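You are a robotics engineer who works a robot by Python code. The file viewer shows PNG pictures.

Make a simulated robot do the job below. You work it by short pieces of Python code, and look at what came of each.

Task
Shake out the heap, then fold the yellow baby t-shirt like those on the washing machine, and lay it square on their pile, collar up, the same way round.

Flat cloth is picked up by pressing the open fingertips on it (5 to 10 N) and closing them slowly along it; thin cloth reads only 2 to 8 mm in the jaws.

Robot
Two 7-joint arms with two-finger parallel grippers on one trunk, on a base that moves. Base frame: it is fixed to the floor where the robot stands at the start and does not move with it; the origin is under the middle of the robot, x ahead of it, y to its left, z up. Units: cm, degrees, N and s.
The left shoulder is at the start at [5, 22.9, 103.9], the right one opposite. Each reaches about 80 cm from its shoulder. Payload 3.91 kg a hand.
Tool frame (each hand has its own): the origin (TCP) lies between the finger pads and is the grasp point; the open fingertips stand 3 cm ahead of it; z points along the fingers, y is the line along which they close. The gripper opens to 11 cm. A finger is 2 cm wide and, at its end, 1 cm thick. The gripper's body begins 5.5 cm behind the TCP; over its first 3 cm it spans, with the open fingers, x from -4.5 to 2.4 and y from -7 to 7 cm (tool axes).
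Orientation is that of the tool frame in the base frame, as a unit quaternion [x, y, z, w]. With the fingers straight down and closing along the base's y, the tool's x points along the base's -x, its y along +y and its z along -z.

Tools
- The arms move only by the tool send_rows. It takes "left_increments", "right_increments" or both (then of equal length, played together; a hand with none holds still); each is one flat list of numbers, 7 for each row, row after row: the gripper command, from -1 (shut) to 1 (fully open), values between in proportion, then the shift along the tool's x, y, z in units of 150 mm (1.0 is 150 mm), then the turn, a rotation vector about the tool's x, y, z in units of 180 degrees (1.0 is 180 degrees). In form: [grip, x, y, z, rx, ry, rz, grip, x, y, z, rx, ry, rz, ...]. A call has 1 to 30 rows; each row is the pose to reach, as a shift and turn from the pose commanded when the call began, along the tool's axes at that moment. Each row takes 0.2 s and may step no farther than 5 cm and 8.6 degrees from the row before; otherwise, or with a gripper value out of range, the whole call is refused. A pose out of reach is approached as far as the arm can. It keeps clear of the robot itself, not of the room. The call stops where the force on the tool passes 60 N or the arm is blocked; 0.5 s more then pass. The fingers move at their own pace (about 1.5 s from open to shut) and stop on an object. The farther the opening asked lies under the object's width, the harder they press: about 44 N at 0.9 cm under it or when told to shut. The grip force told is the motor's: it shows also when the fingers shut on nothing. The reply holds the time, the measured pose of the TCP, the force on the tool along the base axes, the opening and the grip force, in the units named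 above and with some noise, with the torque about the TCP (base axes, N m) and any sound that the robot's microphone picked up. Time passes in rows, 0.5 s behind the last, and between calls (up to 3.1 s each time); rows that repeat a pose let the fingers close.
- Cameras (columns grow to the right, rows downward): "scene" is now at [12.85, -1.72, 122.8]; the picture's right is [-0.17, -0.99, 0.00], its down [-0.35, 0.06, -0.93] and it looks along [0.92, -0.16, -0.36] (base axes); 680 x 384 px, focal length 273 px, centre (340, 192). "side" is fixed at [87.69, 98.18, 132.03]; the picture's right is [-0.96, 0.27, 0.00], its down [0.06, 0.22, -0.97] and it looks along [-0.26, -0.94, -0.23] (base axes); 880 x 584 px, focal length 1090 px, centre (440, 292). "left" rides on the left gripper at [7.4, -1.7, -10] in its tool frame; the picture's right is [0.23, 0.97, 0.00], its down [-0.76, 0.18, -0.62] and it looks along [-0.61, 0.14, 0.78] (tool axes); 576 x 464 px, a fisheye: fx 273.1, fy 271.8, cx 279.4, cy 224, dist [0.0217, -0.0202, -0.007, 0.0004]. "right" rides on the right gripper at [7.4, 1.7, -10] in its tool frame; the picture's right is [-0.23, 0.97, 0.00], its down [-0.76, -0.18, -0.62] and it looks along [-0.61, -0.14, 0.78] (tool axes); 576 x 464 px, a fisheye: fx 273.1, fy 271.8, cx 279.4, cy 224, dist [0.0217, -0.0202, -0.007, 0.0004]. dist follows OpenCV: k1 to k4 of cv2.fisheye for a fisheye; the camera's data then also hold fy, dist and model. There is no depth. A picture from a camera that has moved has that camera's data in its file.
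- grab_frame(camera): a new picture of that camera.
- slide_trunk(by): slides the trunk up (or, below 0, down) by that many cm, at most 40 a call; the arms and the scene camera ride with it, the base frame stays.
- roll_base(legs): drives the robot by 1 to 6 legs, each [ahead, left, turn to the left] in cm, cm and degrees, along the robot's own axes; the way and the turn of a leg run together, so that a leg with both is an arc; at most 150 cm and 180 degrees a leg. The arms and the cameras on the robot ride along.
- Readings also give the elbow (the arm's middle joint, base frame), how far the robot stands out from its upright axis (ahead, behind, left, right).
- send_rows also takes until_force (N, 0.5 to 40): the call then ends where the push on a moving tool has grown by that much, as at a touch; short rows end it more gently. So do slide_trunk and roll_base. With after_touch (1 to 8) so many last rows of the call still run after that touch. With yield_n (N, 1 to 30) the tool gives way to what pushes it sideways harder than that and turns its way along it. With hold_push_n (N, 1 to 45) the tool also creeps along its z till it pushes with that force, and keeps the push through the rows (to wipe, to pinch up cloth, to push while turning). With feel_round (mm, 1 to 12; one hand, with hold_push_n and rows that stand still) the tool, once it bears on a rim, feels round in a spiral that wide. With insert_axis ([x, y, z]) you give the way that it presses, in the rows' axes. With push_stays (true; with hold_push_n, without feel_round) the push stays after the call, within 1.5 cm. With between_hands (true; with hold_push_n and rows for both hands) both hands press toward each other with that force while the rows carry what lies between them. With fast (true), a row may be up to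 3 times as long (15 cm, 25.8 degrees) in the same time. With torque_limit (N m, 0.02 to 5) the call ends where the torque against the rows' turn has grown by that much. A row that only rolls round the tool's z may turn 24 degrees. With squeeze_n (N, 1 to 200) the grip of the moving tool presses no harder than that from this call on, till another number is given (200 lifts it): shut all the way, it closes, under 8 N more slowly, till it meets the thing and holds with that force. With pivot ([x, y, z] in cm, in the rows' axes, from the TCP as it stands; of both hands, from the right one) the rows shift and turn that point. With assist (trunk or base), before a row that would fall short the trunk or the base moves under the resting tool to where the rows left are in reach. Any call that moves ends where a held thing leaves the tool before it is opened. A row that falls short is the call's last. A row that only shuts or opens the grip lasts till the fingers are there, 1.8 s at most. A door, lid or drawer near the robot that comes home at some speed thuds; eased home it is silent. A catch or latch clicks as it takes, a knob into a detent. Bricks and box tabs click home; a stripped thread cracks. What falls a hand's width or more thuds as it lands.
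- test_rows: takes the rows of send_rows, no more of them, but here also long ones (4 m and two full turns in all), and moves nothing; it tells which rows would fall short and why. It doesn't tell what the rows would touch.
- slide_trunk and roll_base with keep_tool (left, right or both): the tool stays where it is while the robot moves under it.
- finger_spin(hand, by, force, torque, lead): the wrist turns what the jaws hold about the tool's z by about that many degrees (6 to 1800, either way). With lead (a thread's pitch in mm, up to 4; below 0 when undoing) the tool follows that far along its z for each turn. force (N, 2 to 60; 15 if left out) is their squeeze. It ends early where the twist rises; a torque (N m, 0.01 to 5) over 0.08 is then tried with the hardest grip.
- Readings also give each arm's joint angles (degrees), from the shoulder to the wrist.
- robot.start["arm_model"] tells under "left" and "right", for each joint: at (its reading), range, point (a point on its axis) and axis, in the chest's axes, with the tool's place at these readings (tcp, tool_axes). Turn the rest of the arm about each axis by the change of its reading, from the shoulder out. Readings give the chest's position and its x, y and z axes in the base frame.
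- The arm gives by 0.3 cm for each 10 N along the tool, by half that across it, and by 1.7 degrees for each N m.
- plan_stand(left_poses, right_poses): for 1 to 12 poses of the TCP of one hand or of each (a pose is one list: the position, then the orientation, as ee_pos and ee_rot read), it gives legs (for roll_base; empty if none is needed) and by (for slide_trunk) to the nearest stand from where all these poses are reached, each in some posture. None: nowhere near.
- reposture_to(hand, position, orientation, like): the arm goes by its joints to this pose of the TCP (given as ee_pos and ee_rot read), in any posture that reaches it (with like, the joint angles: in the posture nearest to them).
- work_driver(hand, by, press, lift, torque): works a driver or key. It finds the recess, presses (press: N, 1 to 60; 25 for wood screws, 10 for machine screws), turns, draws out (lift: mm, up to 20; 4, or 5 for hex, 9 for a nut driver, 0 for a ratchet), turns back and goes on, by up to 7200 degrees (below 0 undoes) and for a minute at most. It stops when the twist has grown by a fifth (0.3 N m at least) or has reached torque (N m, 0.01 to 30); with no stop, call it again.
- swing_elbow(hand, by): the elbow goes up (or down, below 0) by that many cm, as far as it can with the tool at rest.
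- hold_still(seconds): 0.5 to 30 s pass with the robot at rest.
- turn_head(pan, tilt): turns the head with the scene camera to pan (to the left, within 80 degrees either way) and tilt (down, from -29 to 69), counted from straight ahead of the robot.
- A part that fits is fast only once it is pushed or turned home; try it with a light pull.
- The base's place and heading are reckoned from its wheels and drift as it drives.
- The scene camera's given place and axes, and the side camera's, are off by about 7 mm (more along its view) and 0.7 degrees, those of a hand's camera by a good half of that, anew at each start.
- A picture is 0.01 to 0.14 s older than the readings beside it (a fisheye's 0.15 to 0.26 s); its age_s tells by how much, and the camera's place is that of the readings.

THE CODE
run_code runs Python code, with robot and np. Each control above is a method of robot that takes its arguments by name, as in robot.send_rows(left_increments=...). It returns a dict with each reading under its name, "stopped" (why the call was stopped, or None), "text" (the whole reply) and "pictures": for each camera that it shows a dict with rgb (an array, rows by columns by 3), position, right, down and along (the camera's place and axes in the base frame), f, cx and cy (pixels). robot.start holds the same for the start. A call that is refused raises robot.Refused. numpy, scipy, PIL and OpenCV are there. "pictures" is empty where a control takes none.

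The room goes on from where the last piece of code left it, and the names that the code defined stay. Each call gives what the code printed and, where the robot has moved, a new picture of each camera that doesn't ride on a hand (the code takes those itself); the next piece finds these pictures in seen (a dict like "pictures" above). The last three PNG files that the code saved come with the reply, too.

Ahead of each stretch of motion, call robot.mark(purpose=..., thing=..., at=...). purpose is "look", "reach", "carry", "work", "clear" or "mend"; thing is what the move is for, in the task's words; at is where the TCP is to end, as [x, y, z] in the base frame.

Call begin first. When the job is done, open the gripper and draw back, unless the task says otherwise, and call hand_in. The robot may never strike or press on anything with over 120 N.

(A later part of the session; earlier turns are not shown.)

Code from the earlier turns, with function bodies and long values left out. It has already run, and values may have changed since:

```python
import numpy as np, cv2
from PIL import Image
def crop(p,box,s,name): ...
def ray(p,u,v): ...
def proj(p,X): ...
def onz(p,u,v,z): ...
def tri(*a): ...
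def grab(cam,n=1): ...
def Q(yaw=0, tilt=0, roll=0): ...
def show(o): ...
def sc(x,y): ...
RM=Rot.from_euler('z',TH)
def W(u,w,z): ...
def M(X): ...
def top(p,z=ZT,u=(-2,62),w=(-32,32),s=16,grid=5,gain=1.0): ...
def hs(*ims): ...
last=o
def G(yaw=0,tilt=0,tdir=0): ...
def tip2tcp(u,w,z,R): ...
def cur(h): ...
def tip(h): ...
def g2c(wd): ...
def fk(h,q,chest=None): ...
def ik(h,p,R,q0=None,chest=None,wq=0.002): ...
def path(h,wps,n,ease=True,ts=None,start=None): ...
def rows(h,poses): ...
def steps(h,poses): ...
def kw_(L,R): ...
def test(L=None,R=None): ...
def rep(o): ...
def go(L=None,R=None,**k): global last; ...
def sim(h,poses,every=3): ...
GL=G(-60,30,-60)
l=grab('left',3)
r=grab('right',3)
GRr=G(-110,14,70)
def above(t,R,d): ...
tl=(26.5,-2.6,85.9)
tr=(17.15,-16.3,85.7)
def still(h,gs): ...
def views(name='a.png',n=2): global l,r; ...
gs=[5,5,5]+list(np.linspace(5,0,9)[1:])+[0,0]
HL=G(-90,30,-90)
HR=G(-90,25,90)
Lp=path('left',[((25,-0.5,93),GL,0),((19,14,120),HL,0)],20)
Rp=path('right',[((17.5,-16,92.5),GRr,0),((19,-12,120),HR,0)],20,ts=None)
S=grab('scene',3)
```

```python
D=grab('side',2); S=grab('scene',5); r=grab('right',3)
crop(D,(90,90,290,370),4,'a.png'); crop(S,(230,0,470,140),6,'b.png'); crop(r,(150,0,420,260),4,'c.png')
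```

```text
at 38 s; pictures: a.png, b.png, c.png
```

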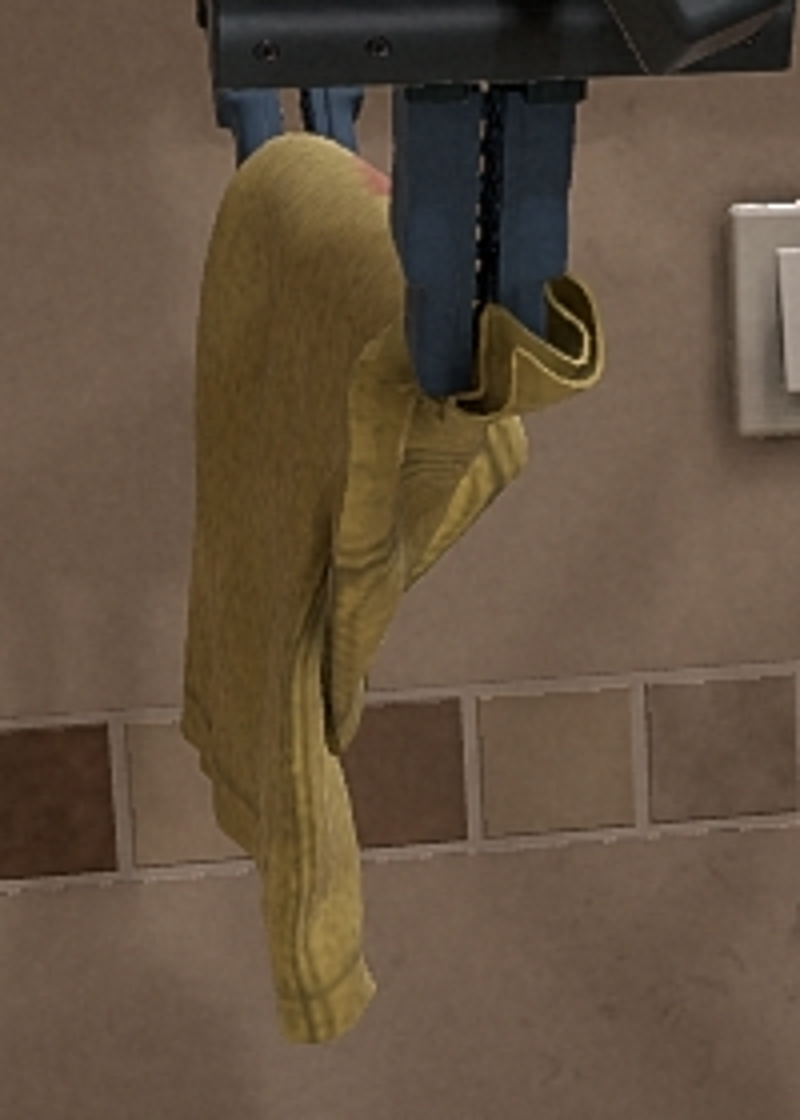

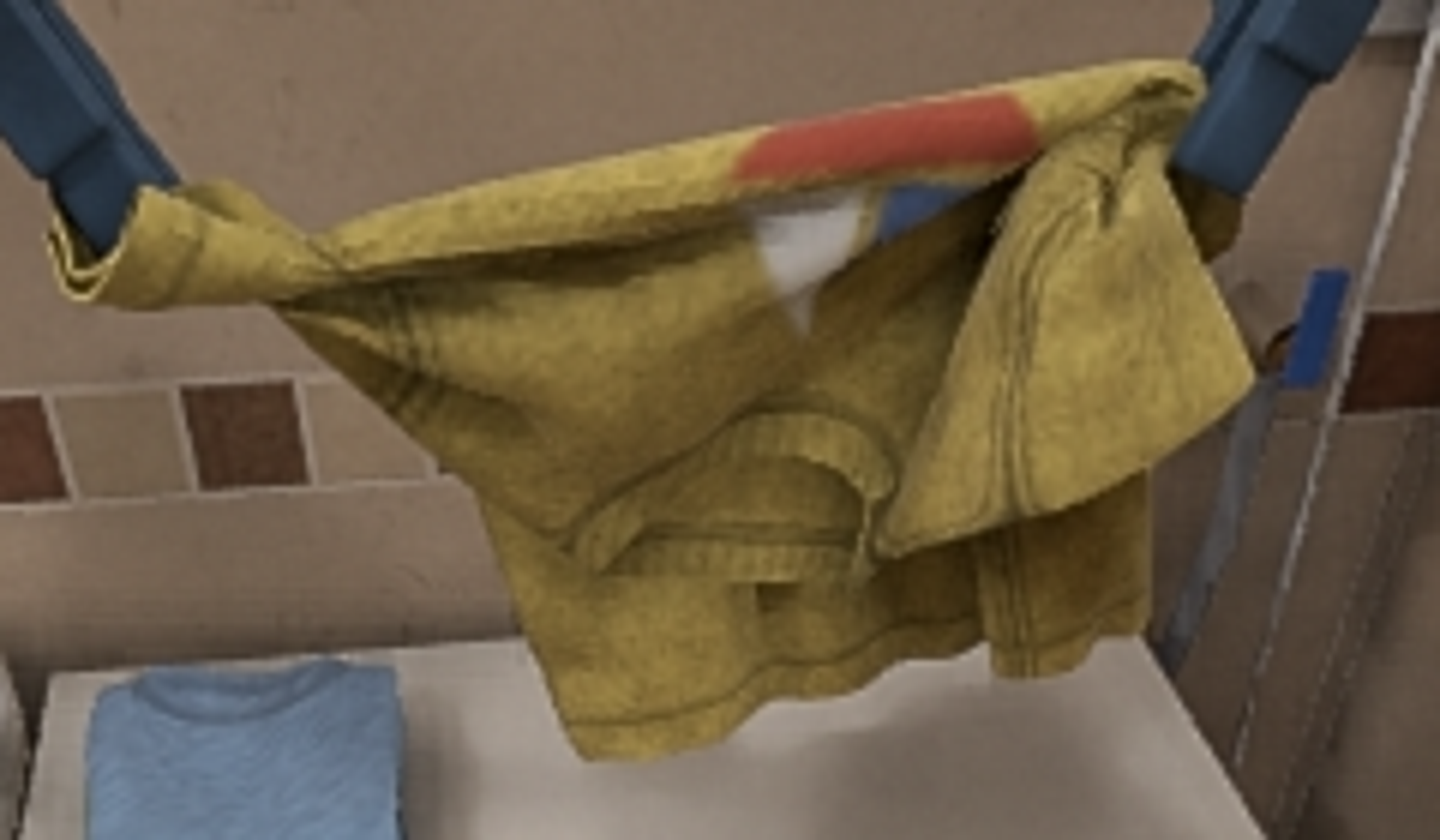

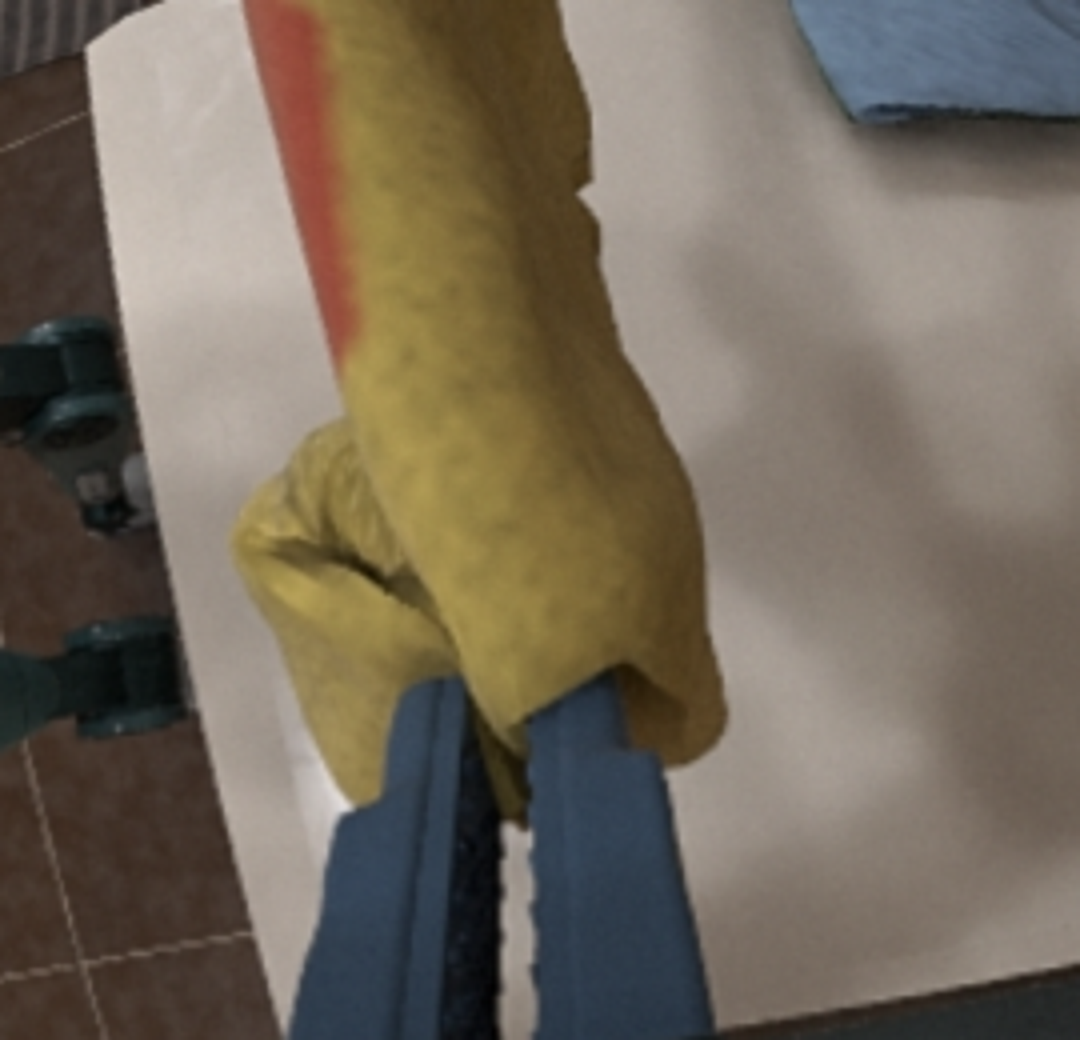

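```python
Lp=path('left',[((24,14,110),HL,0),((14,14,99.5),HL,0)],14)
Rp=path('right',[((24,-11.5,109),HR,0),((14,-11.5,98.5),HR,0)],14)
test(Lp,Rp)
robot.mark(purpose='mend',thing='yellow baby t-shirt',at=[float(x) for x in Rp[-1][0]])
o=go(Lp,Rp)
S=grab('scene',3); D=grab('side',2); crop(S,(240,70,480,250),5,'b.png'); crop(D,(40,250,400,560),3,'a.png')
```

```text
steps (np.float64(2.6), np.float64(0.1)) (np.float64(2.7), np.float64(0.1))
every row is in reach
t 41.0 stopped: None
left tip [13.99 14.08 99.55] F [0.1, -0.5, -0.4] w 0.31 42.9 elbow [ -4.02  48.99 121.9 ] q [95.1, 36.0, -99.4, 93.1, 112.3, -58.8, -39.1]
right tip [ 14.09 -11.56  98.48] F [-0.3, -0.3, 0.4] w 0.68 5.4 elbow [-10.81 -36.85 124.  ] q [103.8, 52.6, -112.1, 92.0, -60.0, 64.8, -60.2]
chest [-35.42   9.71 119.85] [55.0, 30.0, 46.0, 53.0] ["left joints allow a turn about the tool's z of: [130.0, -240.0]", "right joints allow a turn about the tool's z of: [240.0, -110.0]", 'stops so far: 1']
at 41 s; pictures: scene, side, b.png, a.png
```

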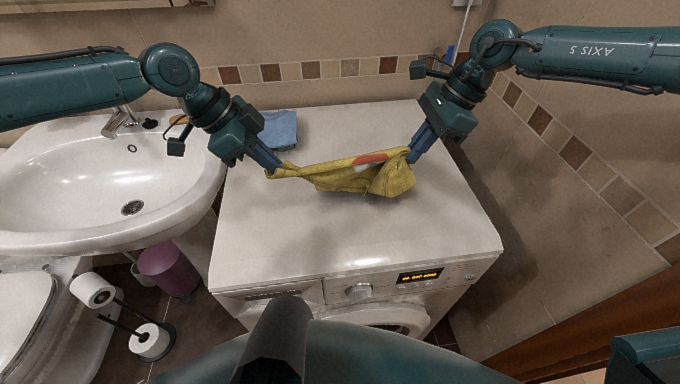

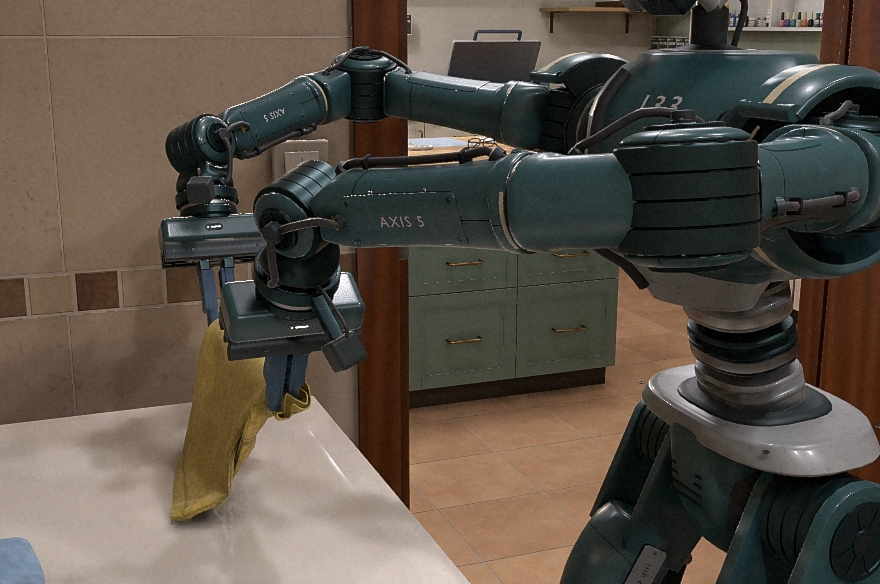

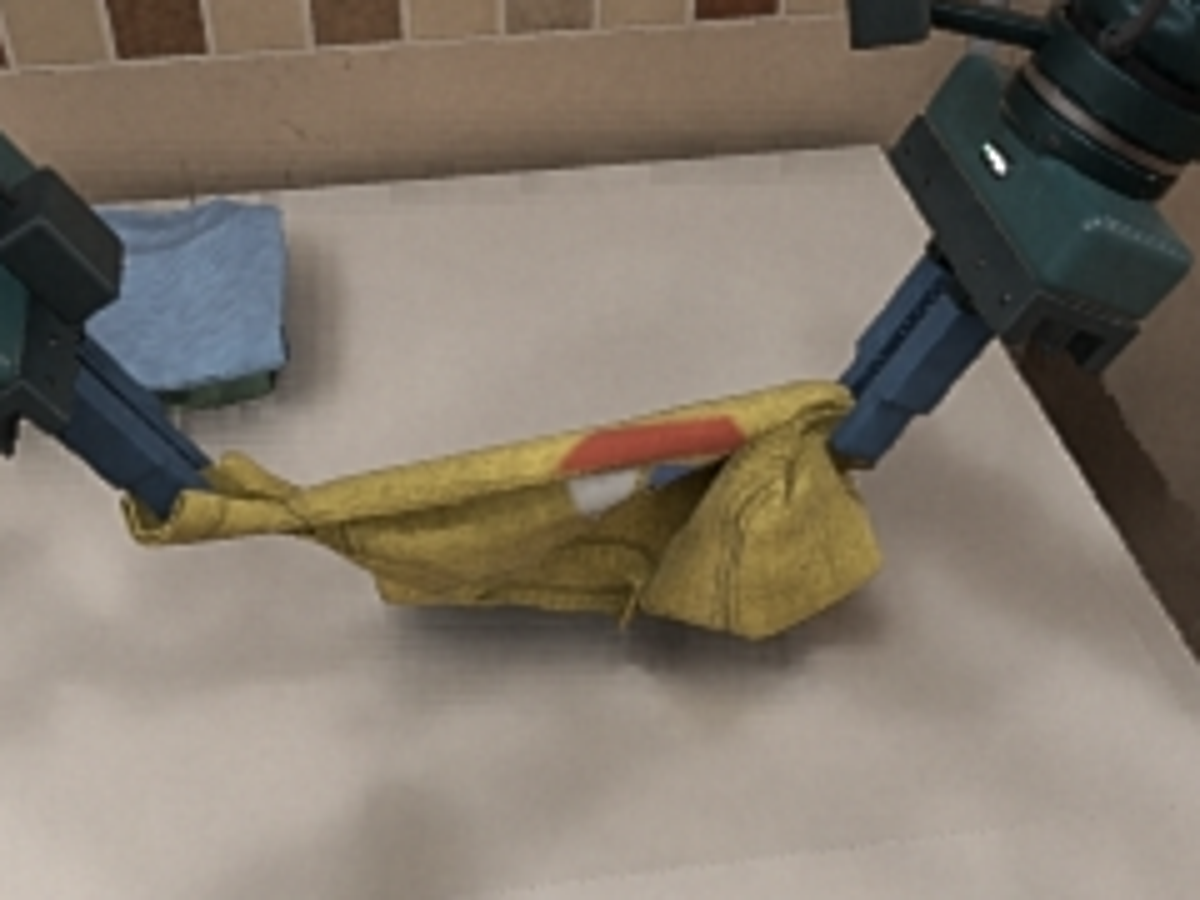

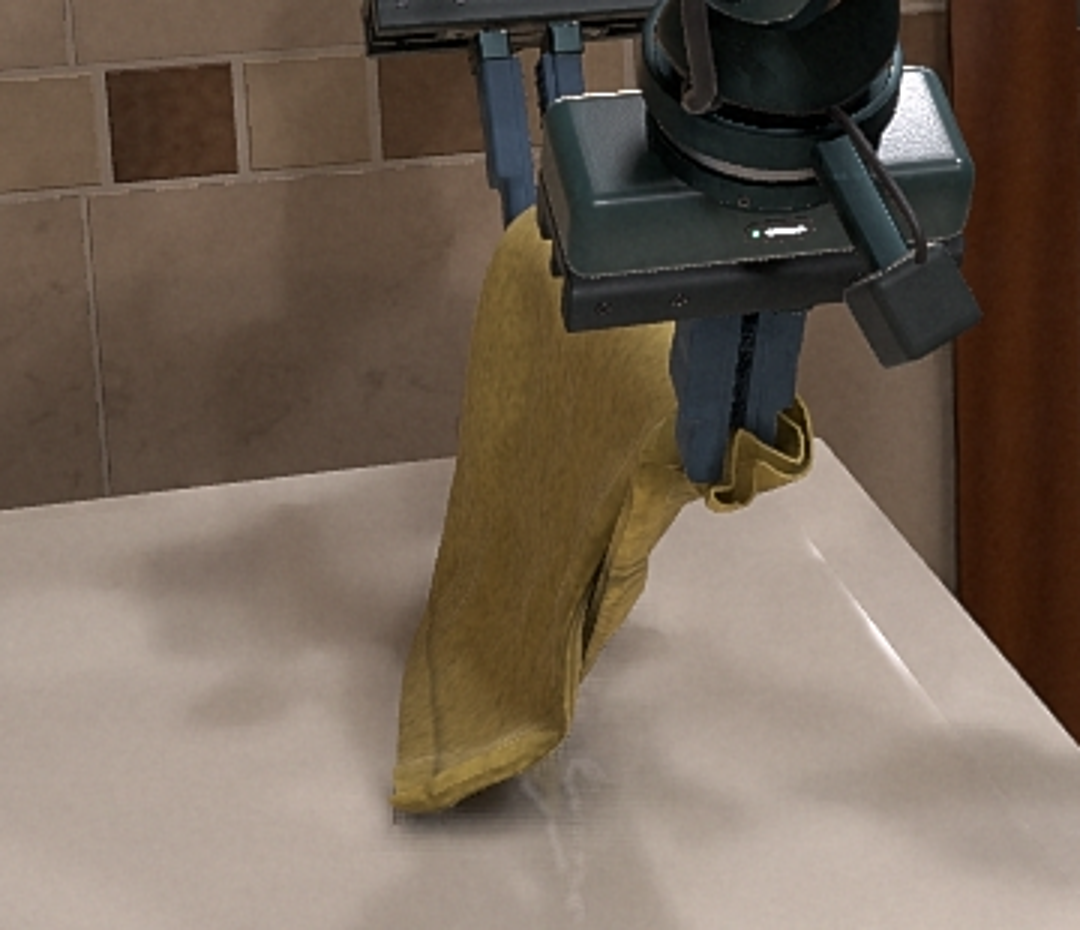

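```python
HR2=G(-90,12,90)
Lp=path('left',[((14.5,14.5,96),HL,0),((20,16,91.5),HL,0),((23.5,16.5,89.5),HL,0)],12)
Rp=path('right',[((14.5,-11,95),HR,0),((20,-9.5,90),HR2,0),((23.5,-9,87.5),HR2,0)],12)
test(Lp,Rp)
robot.mark(purpose='mend',thing='yellow baby t-shirt',at=[float(x) for x in Rp[-1][0]])
o=go(Lp,Rp)
S=grab('scene',3); D=grab('side',2); crop(S,(240,90,480,270),5,'b.png'); crop(D,(20,290,380,584),3,'a.png')
```

```text
steps (np.float64(1.7), np.float64(0.1)) (np.float64(1.8), np.float64(2.8))
every row is in reach
t 44.0 stopped: None
left tip [23.54 16.52 89.5 ] F [-0.3, -0.1, -0.1] w 0.31 42.6 elbow [ -1.3   42.98 115.22] q [81.3, 23.6, -96.5, 58.1, 116.1, -61.8, -64.6]
right tip [23.45 -8.99 87.49] F [-0.4, -0.2, 0.5] w 0.68 5.9 elbow [ -2.09 -25.63 119.2 ] q [90.4, 26.5, -115.1, 58.6, -64.2, 63.8, -65.7]
chest [-35.41   9.68 119.86] [65.0, 30.0, 40.0, 42.0] ["left joints allow a turn about the tool's z of: [110.0, -250.0]", "right joints allow a turn about the tool's z of: [250.0, -110.0]", 'stops so far: 1']
at 44 s; pictures: scene, side, b.png, a.png
```

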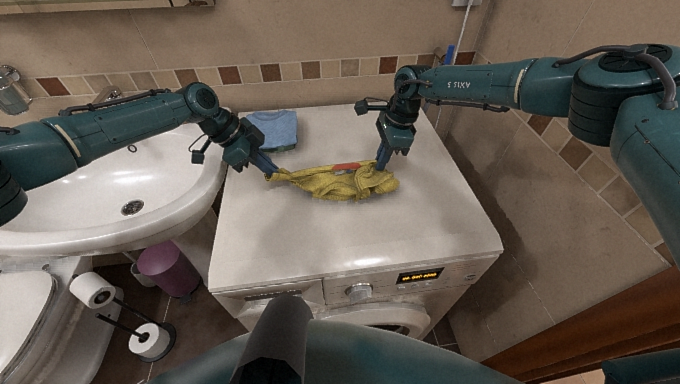

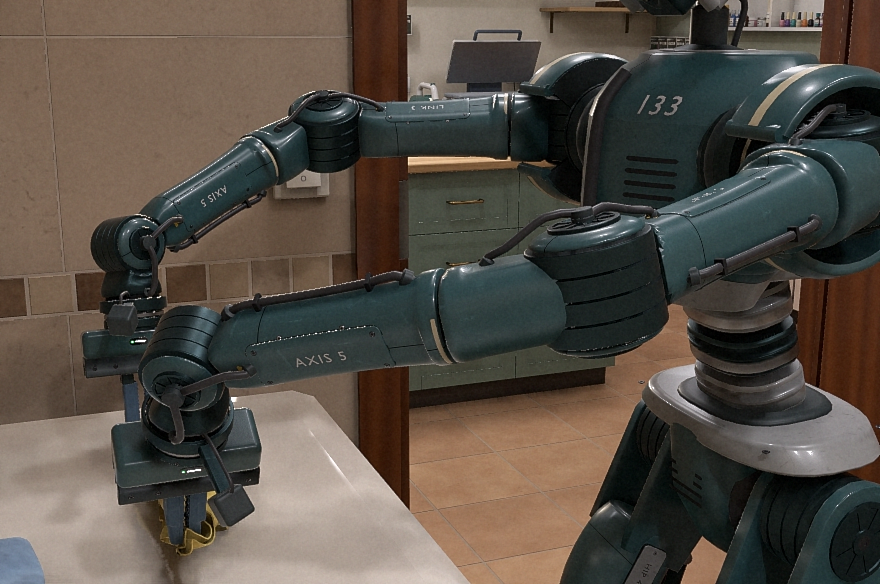

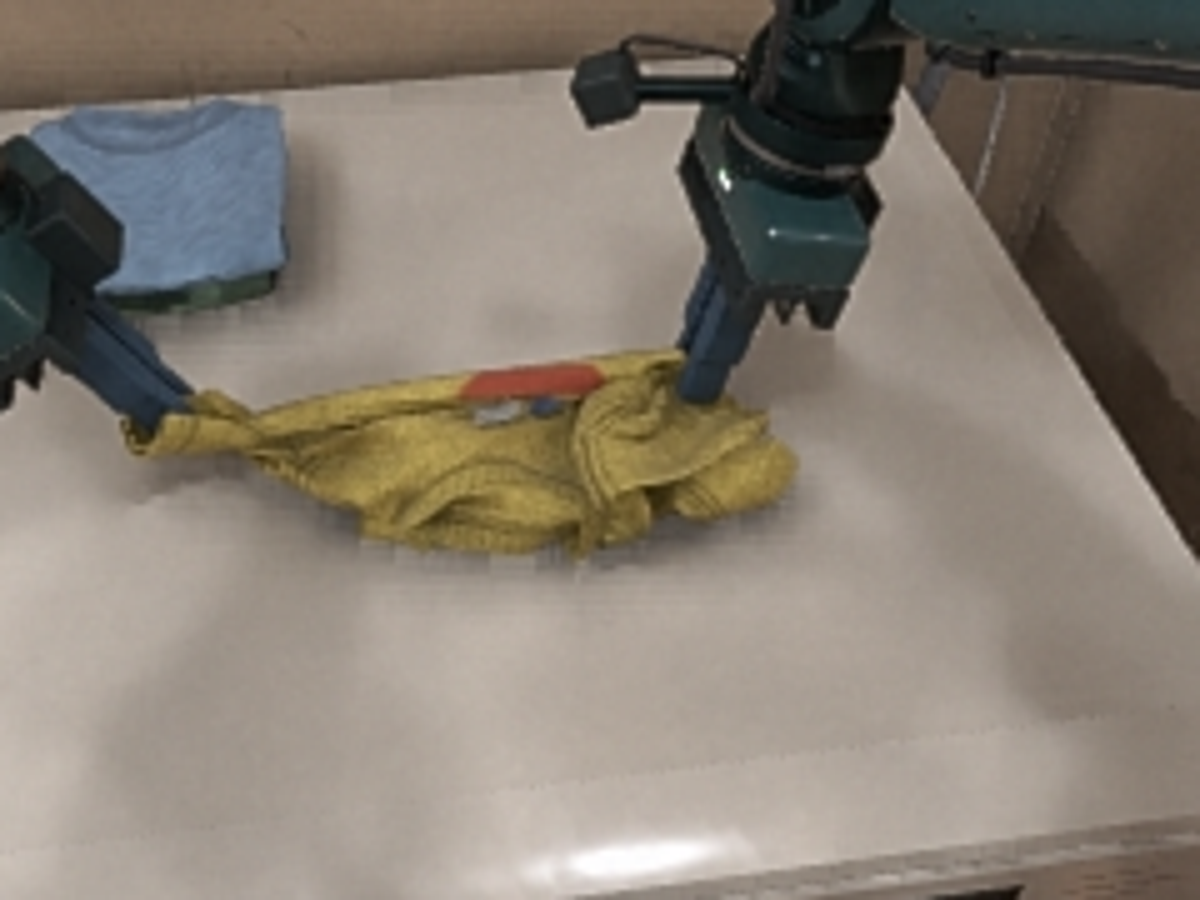

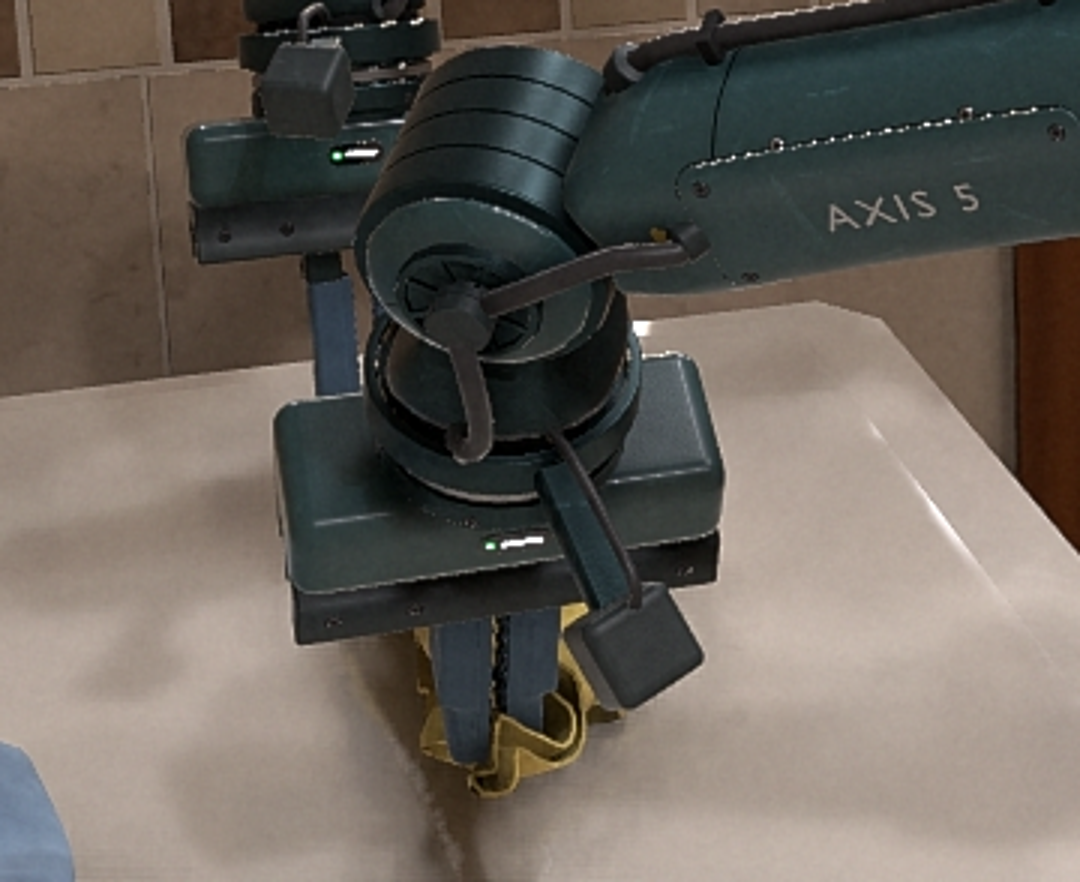

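```python
print(M(onz(S,361,189,88)))
t0=tip('right')
GV=G(-90,5,90)
Rp=still('right',[3.0])+path('right',[(t0+[0,-1.2,6],HR2,3.0),((18,-9,98),GV,4.0)],9,start=cur('right')+(3.0,))
robot.mark(purpose='reach',thing='yellow baby t-shirt',at=[float(x) for x in Rp[-1][0]])
o=go(None,Rp)
S=grab('scene',4); r=grab('right',3); D=grab('side',2)
crop(S,(290,140,420,220),10,'b.png'); crop(r,(100,0,460,260),4,'a.png'); top(r,87,(8,34),(-18,12),36,gain=1.2).save('c.png')
```

```text
[17.31 -2.65 88.  ]
t 47.3 stopped: None
left tip [23.5  16.45 89.49] F [0.0, 0.0, -0.4] w 0.31 43.0 elbow [ -1.3   42.98 115.22] q [81.3, 23.5, -96.6, 58.3, 116.0, -61.7, -64.5]
right tip [18.   -9.01 98.  ] F [-0.2, -0.4, -0.2] w 4.03 0.1 elbow [ -4.84 -28.94 127.3 ] q [108.1, 33.2, -118.6, 82.0, -68.1, 71.4, -48.8]
chest [-35.43   9.68 119.88] [64.0, 30.0, 40.0, 46.0] ["right joints allow a turn about the tool's z of: [230.0, -120.0]", 'stops so far: 1']
at 47 s; pictures: scene, side, b.png, a.png, c.png
```

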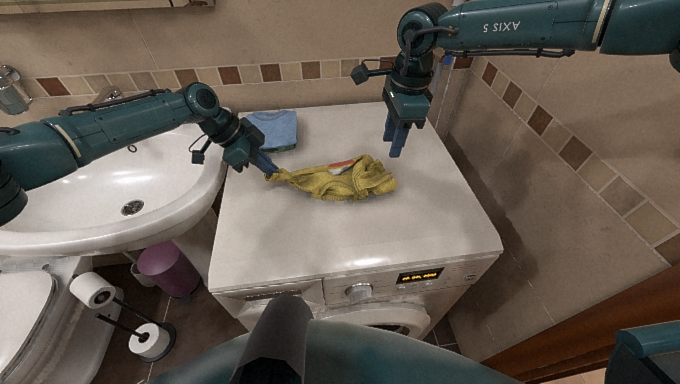

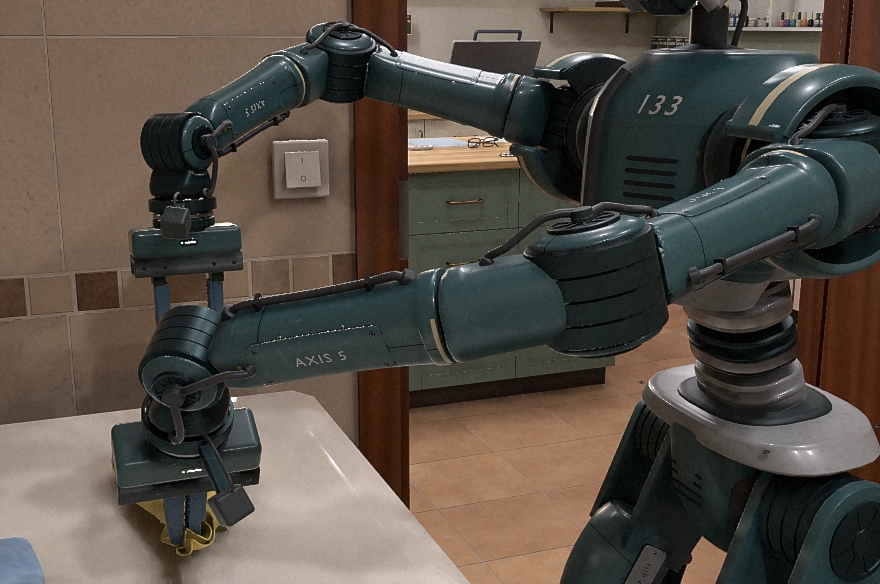

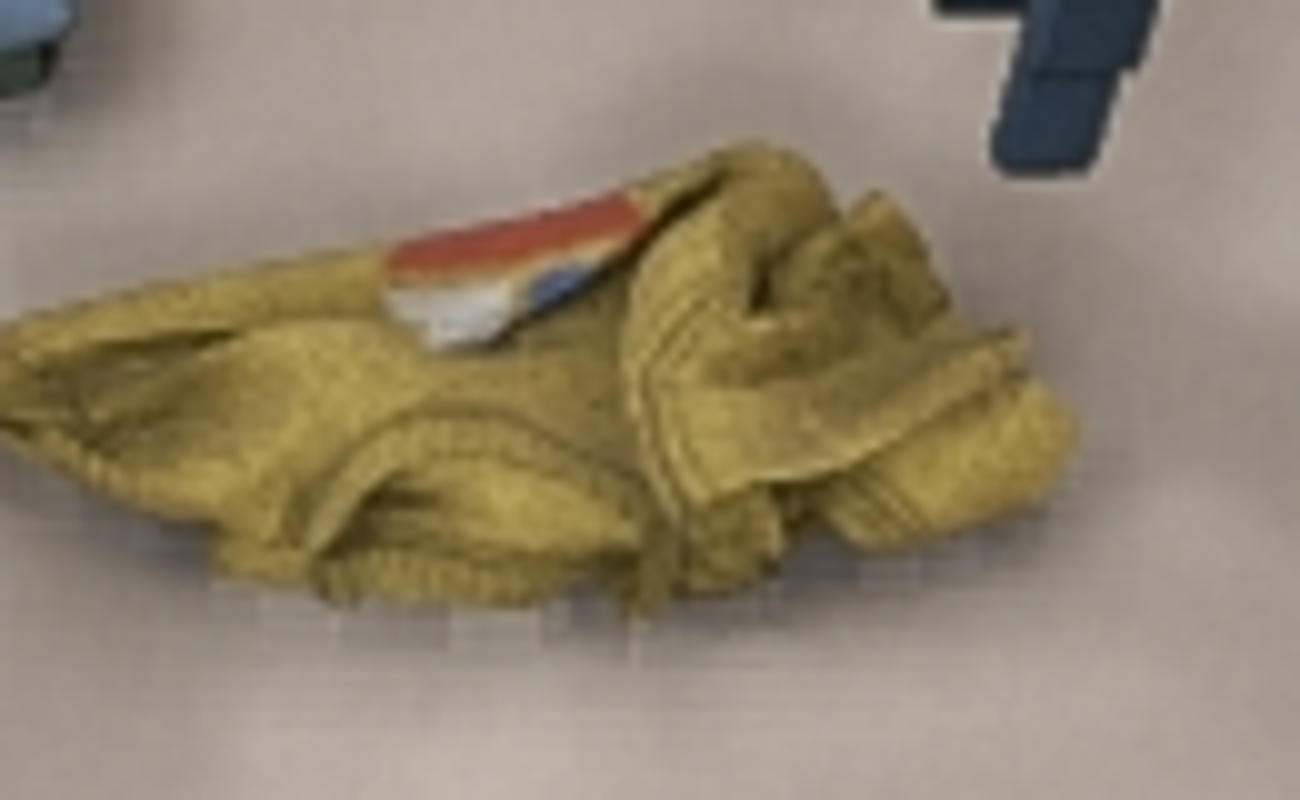

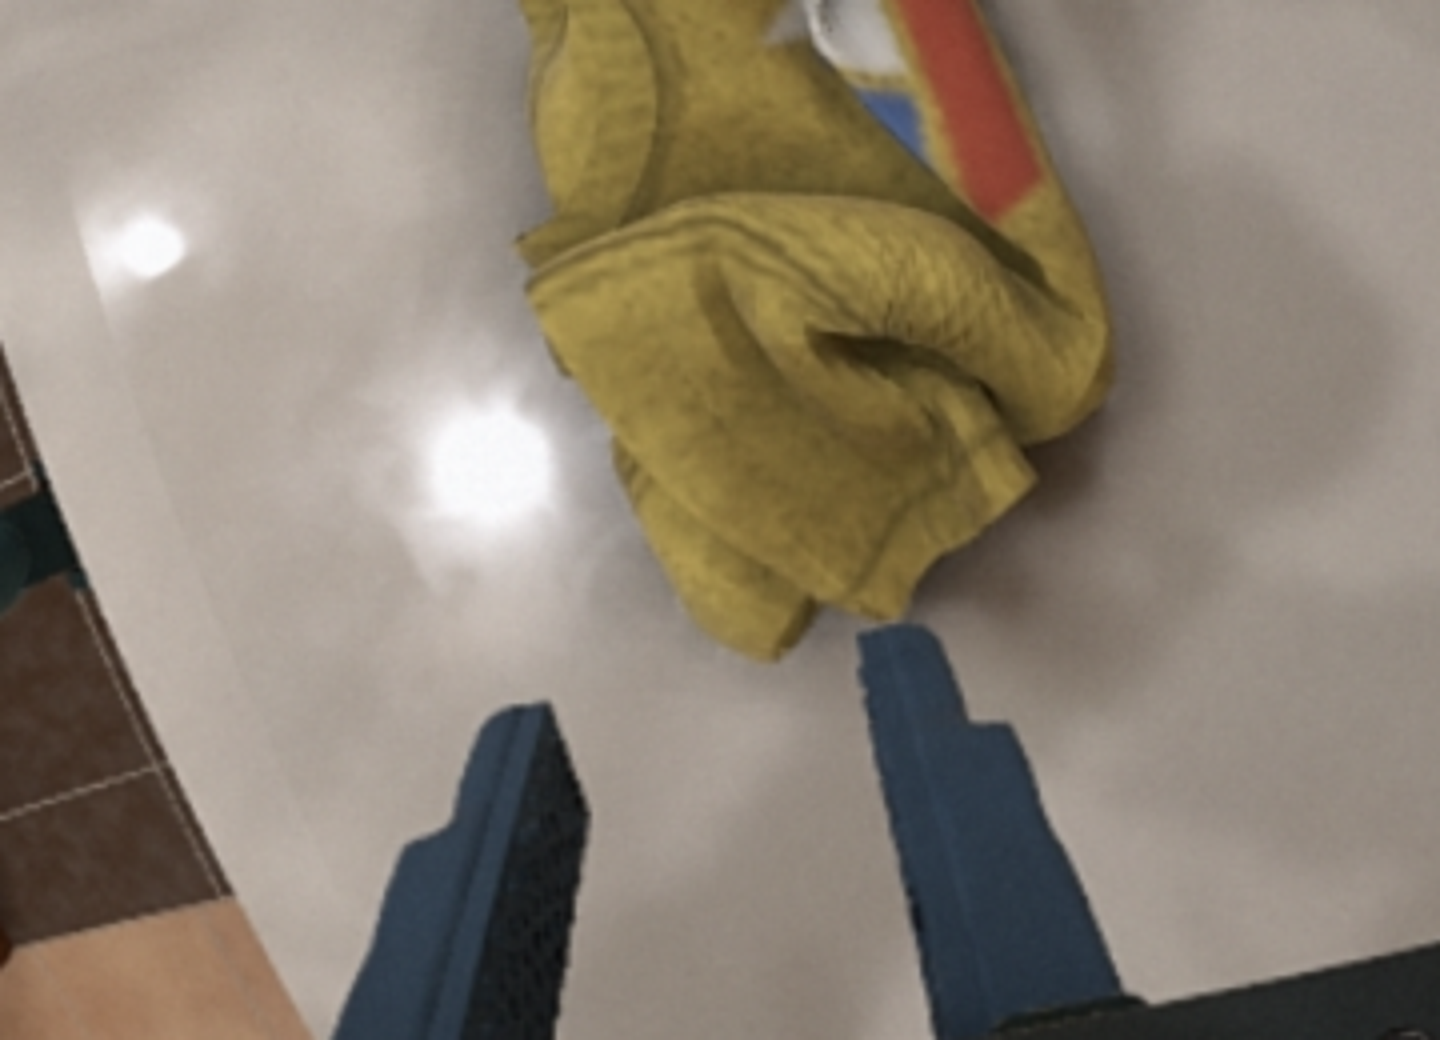

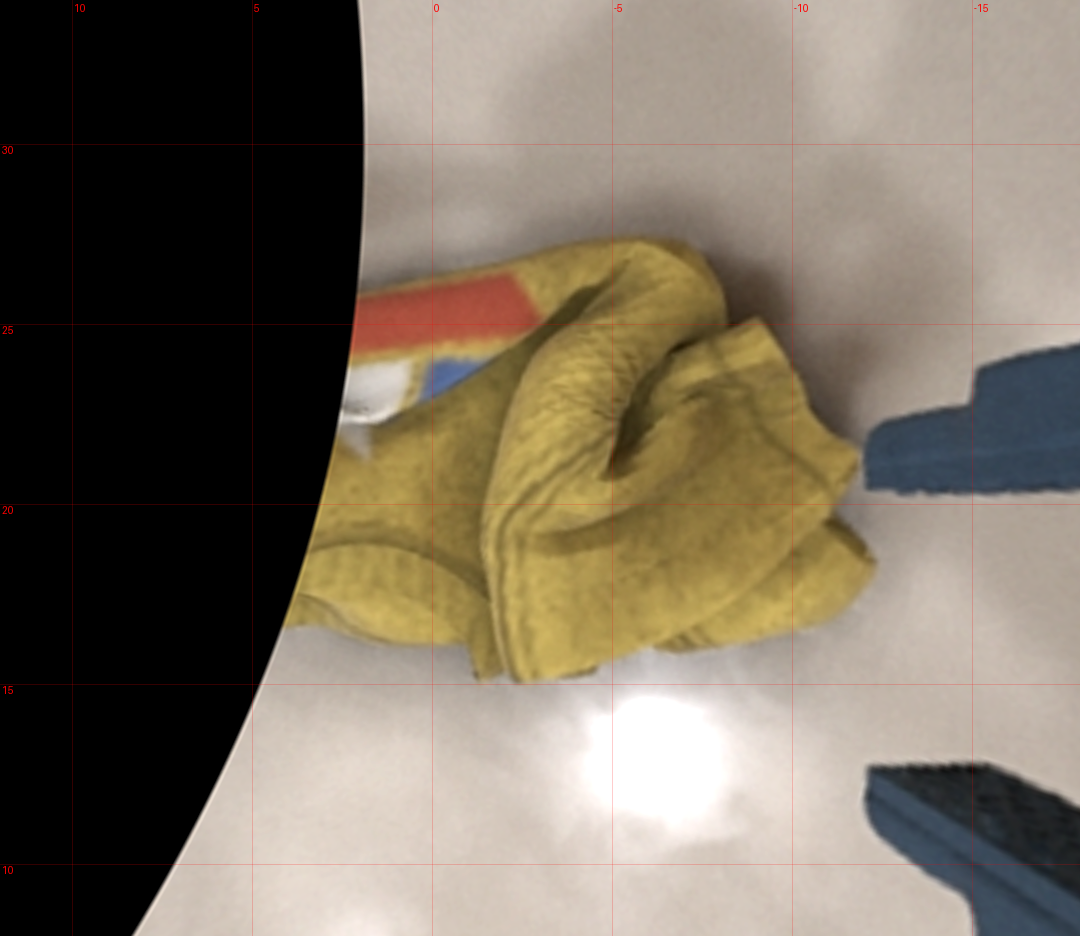

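```python
def cp(x,y,box,s): return (box[0]+(x+0.5)/s-0.5,box[1]+(y+0.5)/s-0.5)
bs=(290,140);br=(100,0)
for nm,a,b in [('shoulder',(700,500),(533,290)),('cuff top',(1025,340),(903,617)),('cuff low',(880,195),(1035,475)),('neck',(640,610),(520,243)),('hem corner',(1078,430),(775,658)),('seam bend',(655,380),(710,228)),('red corner',(645,220),(995,218)),('under',(780,545),(570,375))]:
    X,e=tri((S,*cp(*a,bs,10)),(r,*cp(*b,br,4))); print(nm,M(X),e)
# check of the scene camera against the fingertips
for h in ('left','right'):
    p,R=cur(h); print(h,[proj(S,p+R.apply([0,s*(last[h+'_gripper_width']/2+0.5),3])) for s in (-1,1)])
crop(S,(250,120,420,190),8,'a.png')
```

```text
shoulder [15.75 -2.2  89.58] [0.28, 0.28]
cuff top [ 21.52 -11.41  87.75] [0.14, 0.14]
cuff low [24.44 -8.09 90.29] [0.02, 0.02]
neck [15.22 -0.95 86.58] [0.38, 0.38]
hem corner [ 18.43 -11.84  87.67] [0.13, 0.13]
seam bend [19.34 -1.86 89.83] [0.3, 0.3]
red corner [24.63 -2.62 89.97] [0.32, 0.32]
under [15.68 -4.17 87.84] [0.31, 0.31]
left [array([276.37, 176.38]), array([276.43, 172.52])]
right [array([396.58, 158.66]), array([389.97, 143.26])]
at 47 s; pictures: a.png
```

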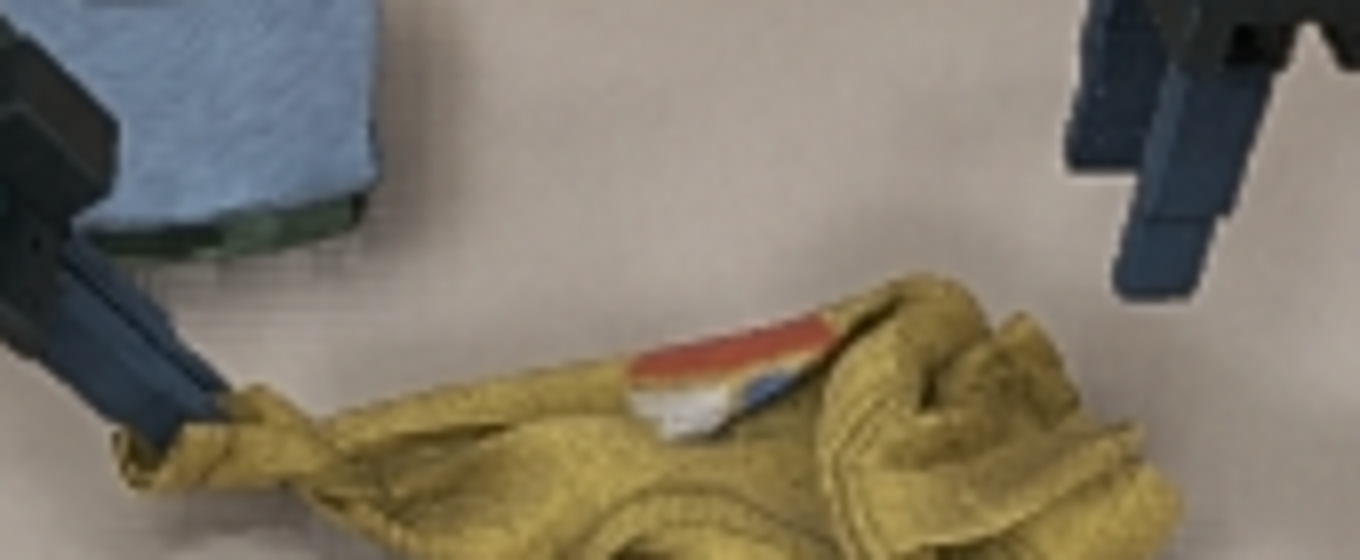

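```python
GS=G(-90,52,0)
tr=np.array([17.9,-3.5,88.9])
Rp=path('right',[((13.5,-5,95),G(-90,38,0),3.6),(above(tr,GS,4.2),GS,3.4)],10)
test(None,Rp); sim('right',Rp,5)
robot.mark(purpose='reach',thing='yellow baby t-shirt',at=[float(x) for x in tip2tcp(*tr,GS)])
o=go(None,Rp)
S=grab('scene',3); r=grab('right',3); D=grab('side',2)
crop(r,(100,0,460,260),4,'a.png'); crop(D,(100,400,330,570),5,'b.png')
```

```text
steps None (np.float64(1.8), np.float64(6.5))
every row is in reach
right 4 err 0.00 [ 107.   42. -117.  116. -112.   63.   -9.] elbow [ -7.28 -32.86 125.96] wrist [  4.26  -6.87 116.22]
right 9 err 0.00 [  89.   36. -120.  122. -163.   75.   20.] elbow [ -4.74 -30.41 118.31] wrist [ -2.74  -3.51 105.03]
t 49.9 stopped: None
left tip [23.51 16.49 89.48] F [-0.1, 0.0, -0.5] w 0.31 42.7 elbow [ -1.3   42.98 115.22] q [81.2, 23.5, -96.6, 58.2, 116.0, -61.6, -64.6]
right tip [14.55 -3.45 91.49] F [-0.4, -0.2, 0.3] w 3.43 0.1 elbow [ -3.47 -28.19 122.21] q [97.4, 31.3, -130.2, 122.2, -161.5, 71.8, 29.2]
chest [-35.42   9.73 119.95] [64.0, 30.0, 40.0, 44.0] ["right joints allow a turn about the tool's z of: [150.0, -220.0]", 'stops so far: 1']
at 50 s; pictures: scene, side, a.png, b.png
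```

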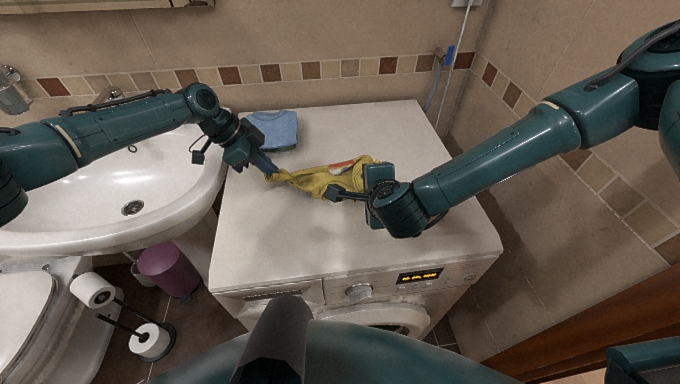

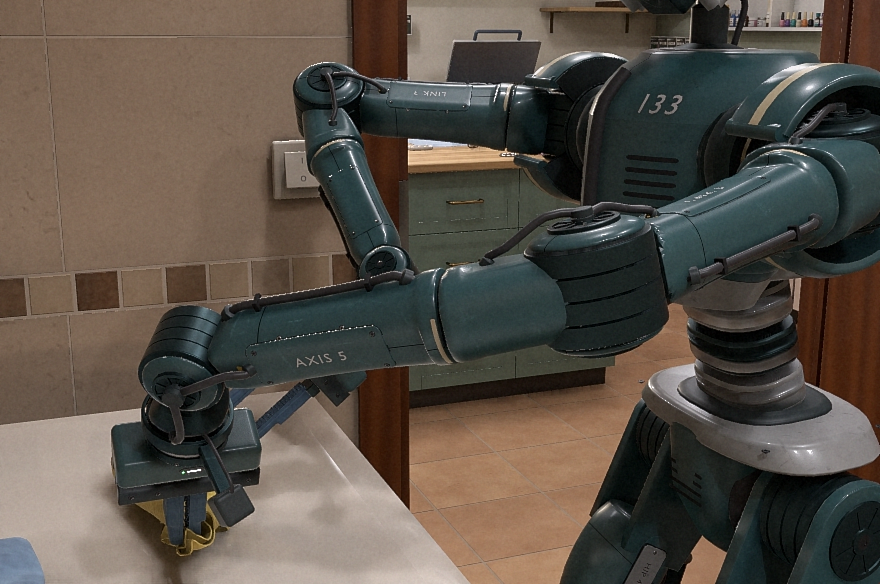

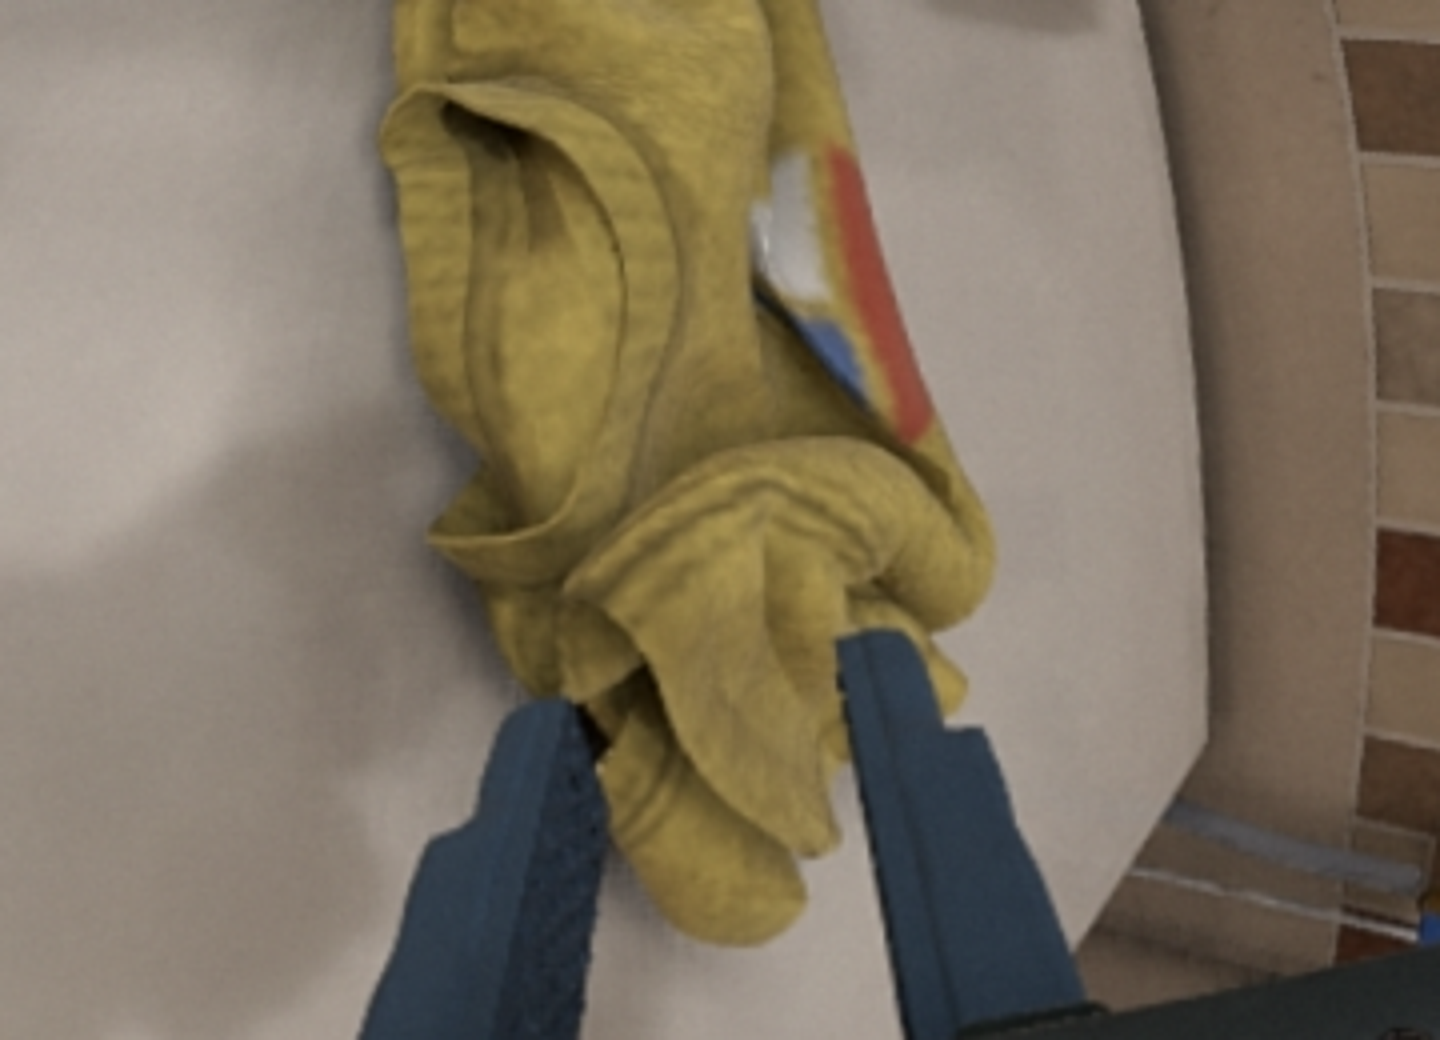

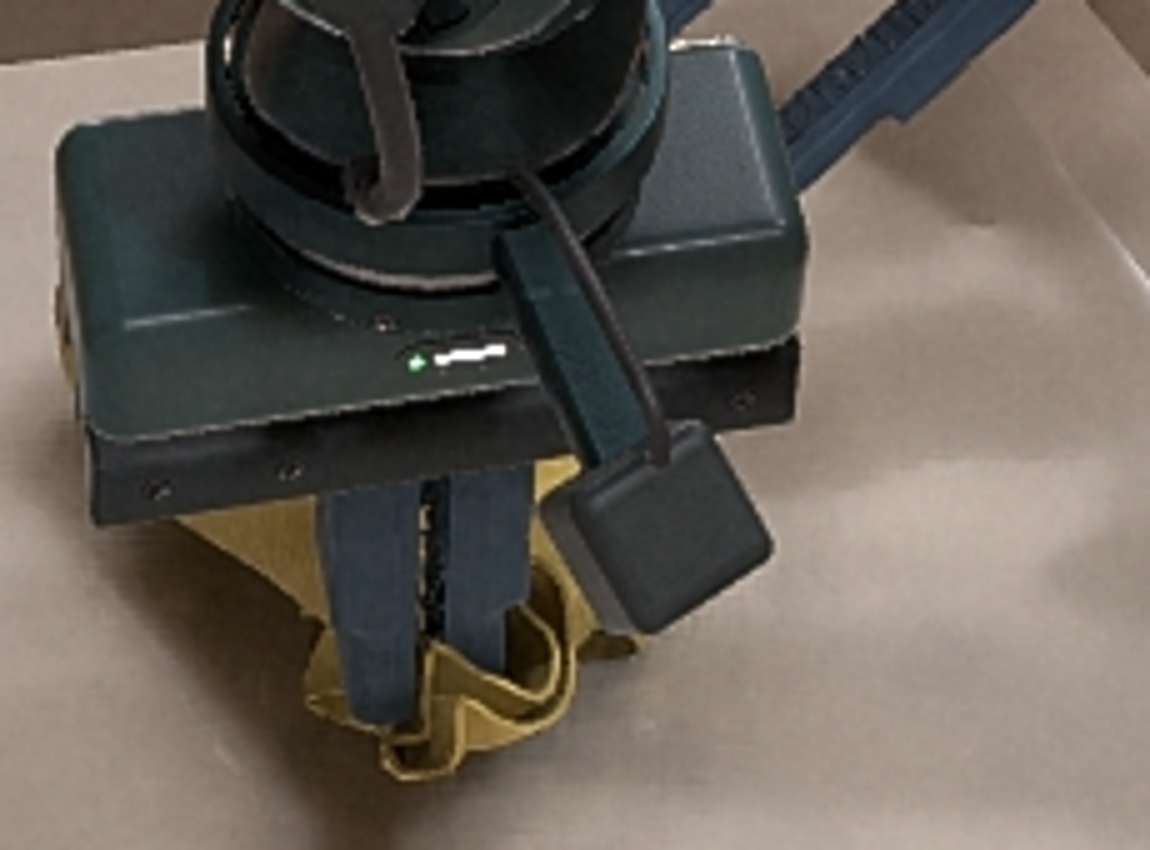

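```python
tr=np.array([17.8,-3.2,88.9])
Rp=path('right',[(tr,GS,3.4)],6)
Rp+= [(Rp[-1][0],Rp[-1][1],0)]
robot.mark(purpose='reach',thing='yellow baby t-shirt',at=[float(x) for x in Rp[-1][0]])
o=go(None,Rp)
S=grab('scene',3); r=grab('right',3)
crop(r,(100,0,460,260),4,'a.png'); crop(S,(250,140,380,220),10,'b.png')
```

```text
t 52.1 stopped: None
left tip [23.51 16.47 89.49] F [0.0, 0.3, -0.5] w 0.31 42.6 elbow [ -1.3   42.98 115.22] q [81.2, 23.5, -96.6, 58.2, 116.0, -61.6, -64.6]
right tip [17.83 -3.19 88.91] F [0.0, -0.1, 0.5] w 0.21 44.2 elbow [ -2.84 -27.15 120.49] q [93.7, 29.1, -129.8, 113.0, -162.6, 66.4, 28.2]
chest [-35.41   9.71 119.95] [64.0, 30.0, 40.0, 43.0] ["right joints allow a turn about the tool's z of: [150.0, -220.0]", 'stops so far: 1']
at 52 s; pictures: scene, side, a.png, b.png
```

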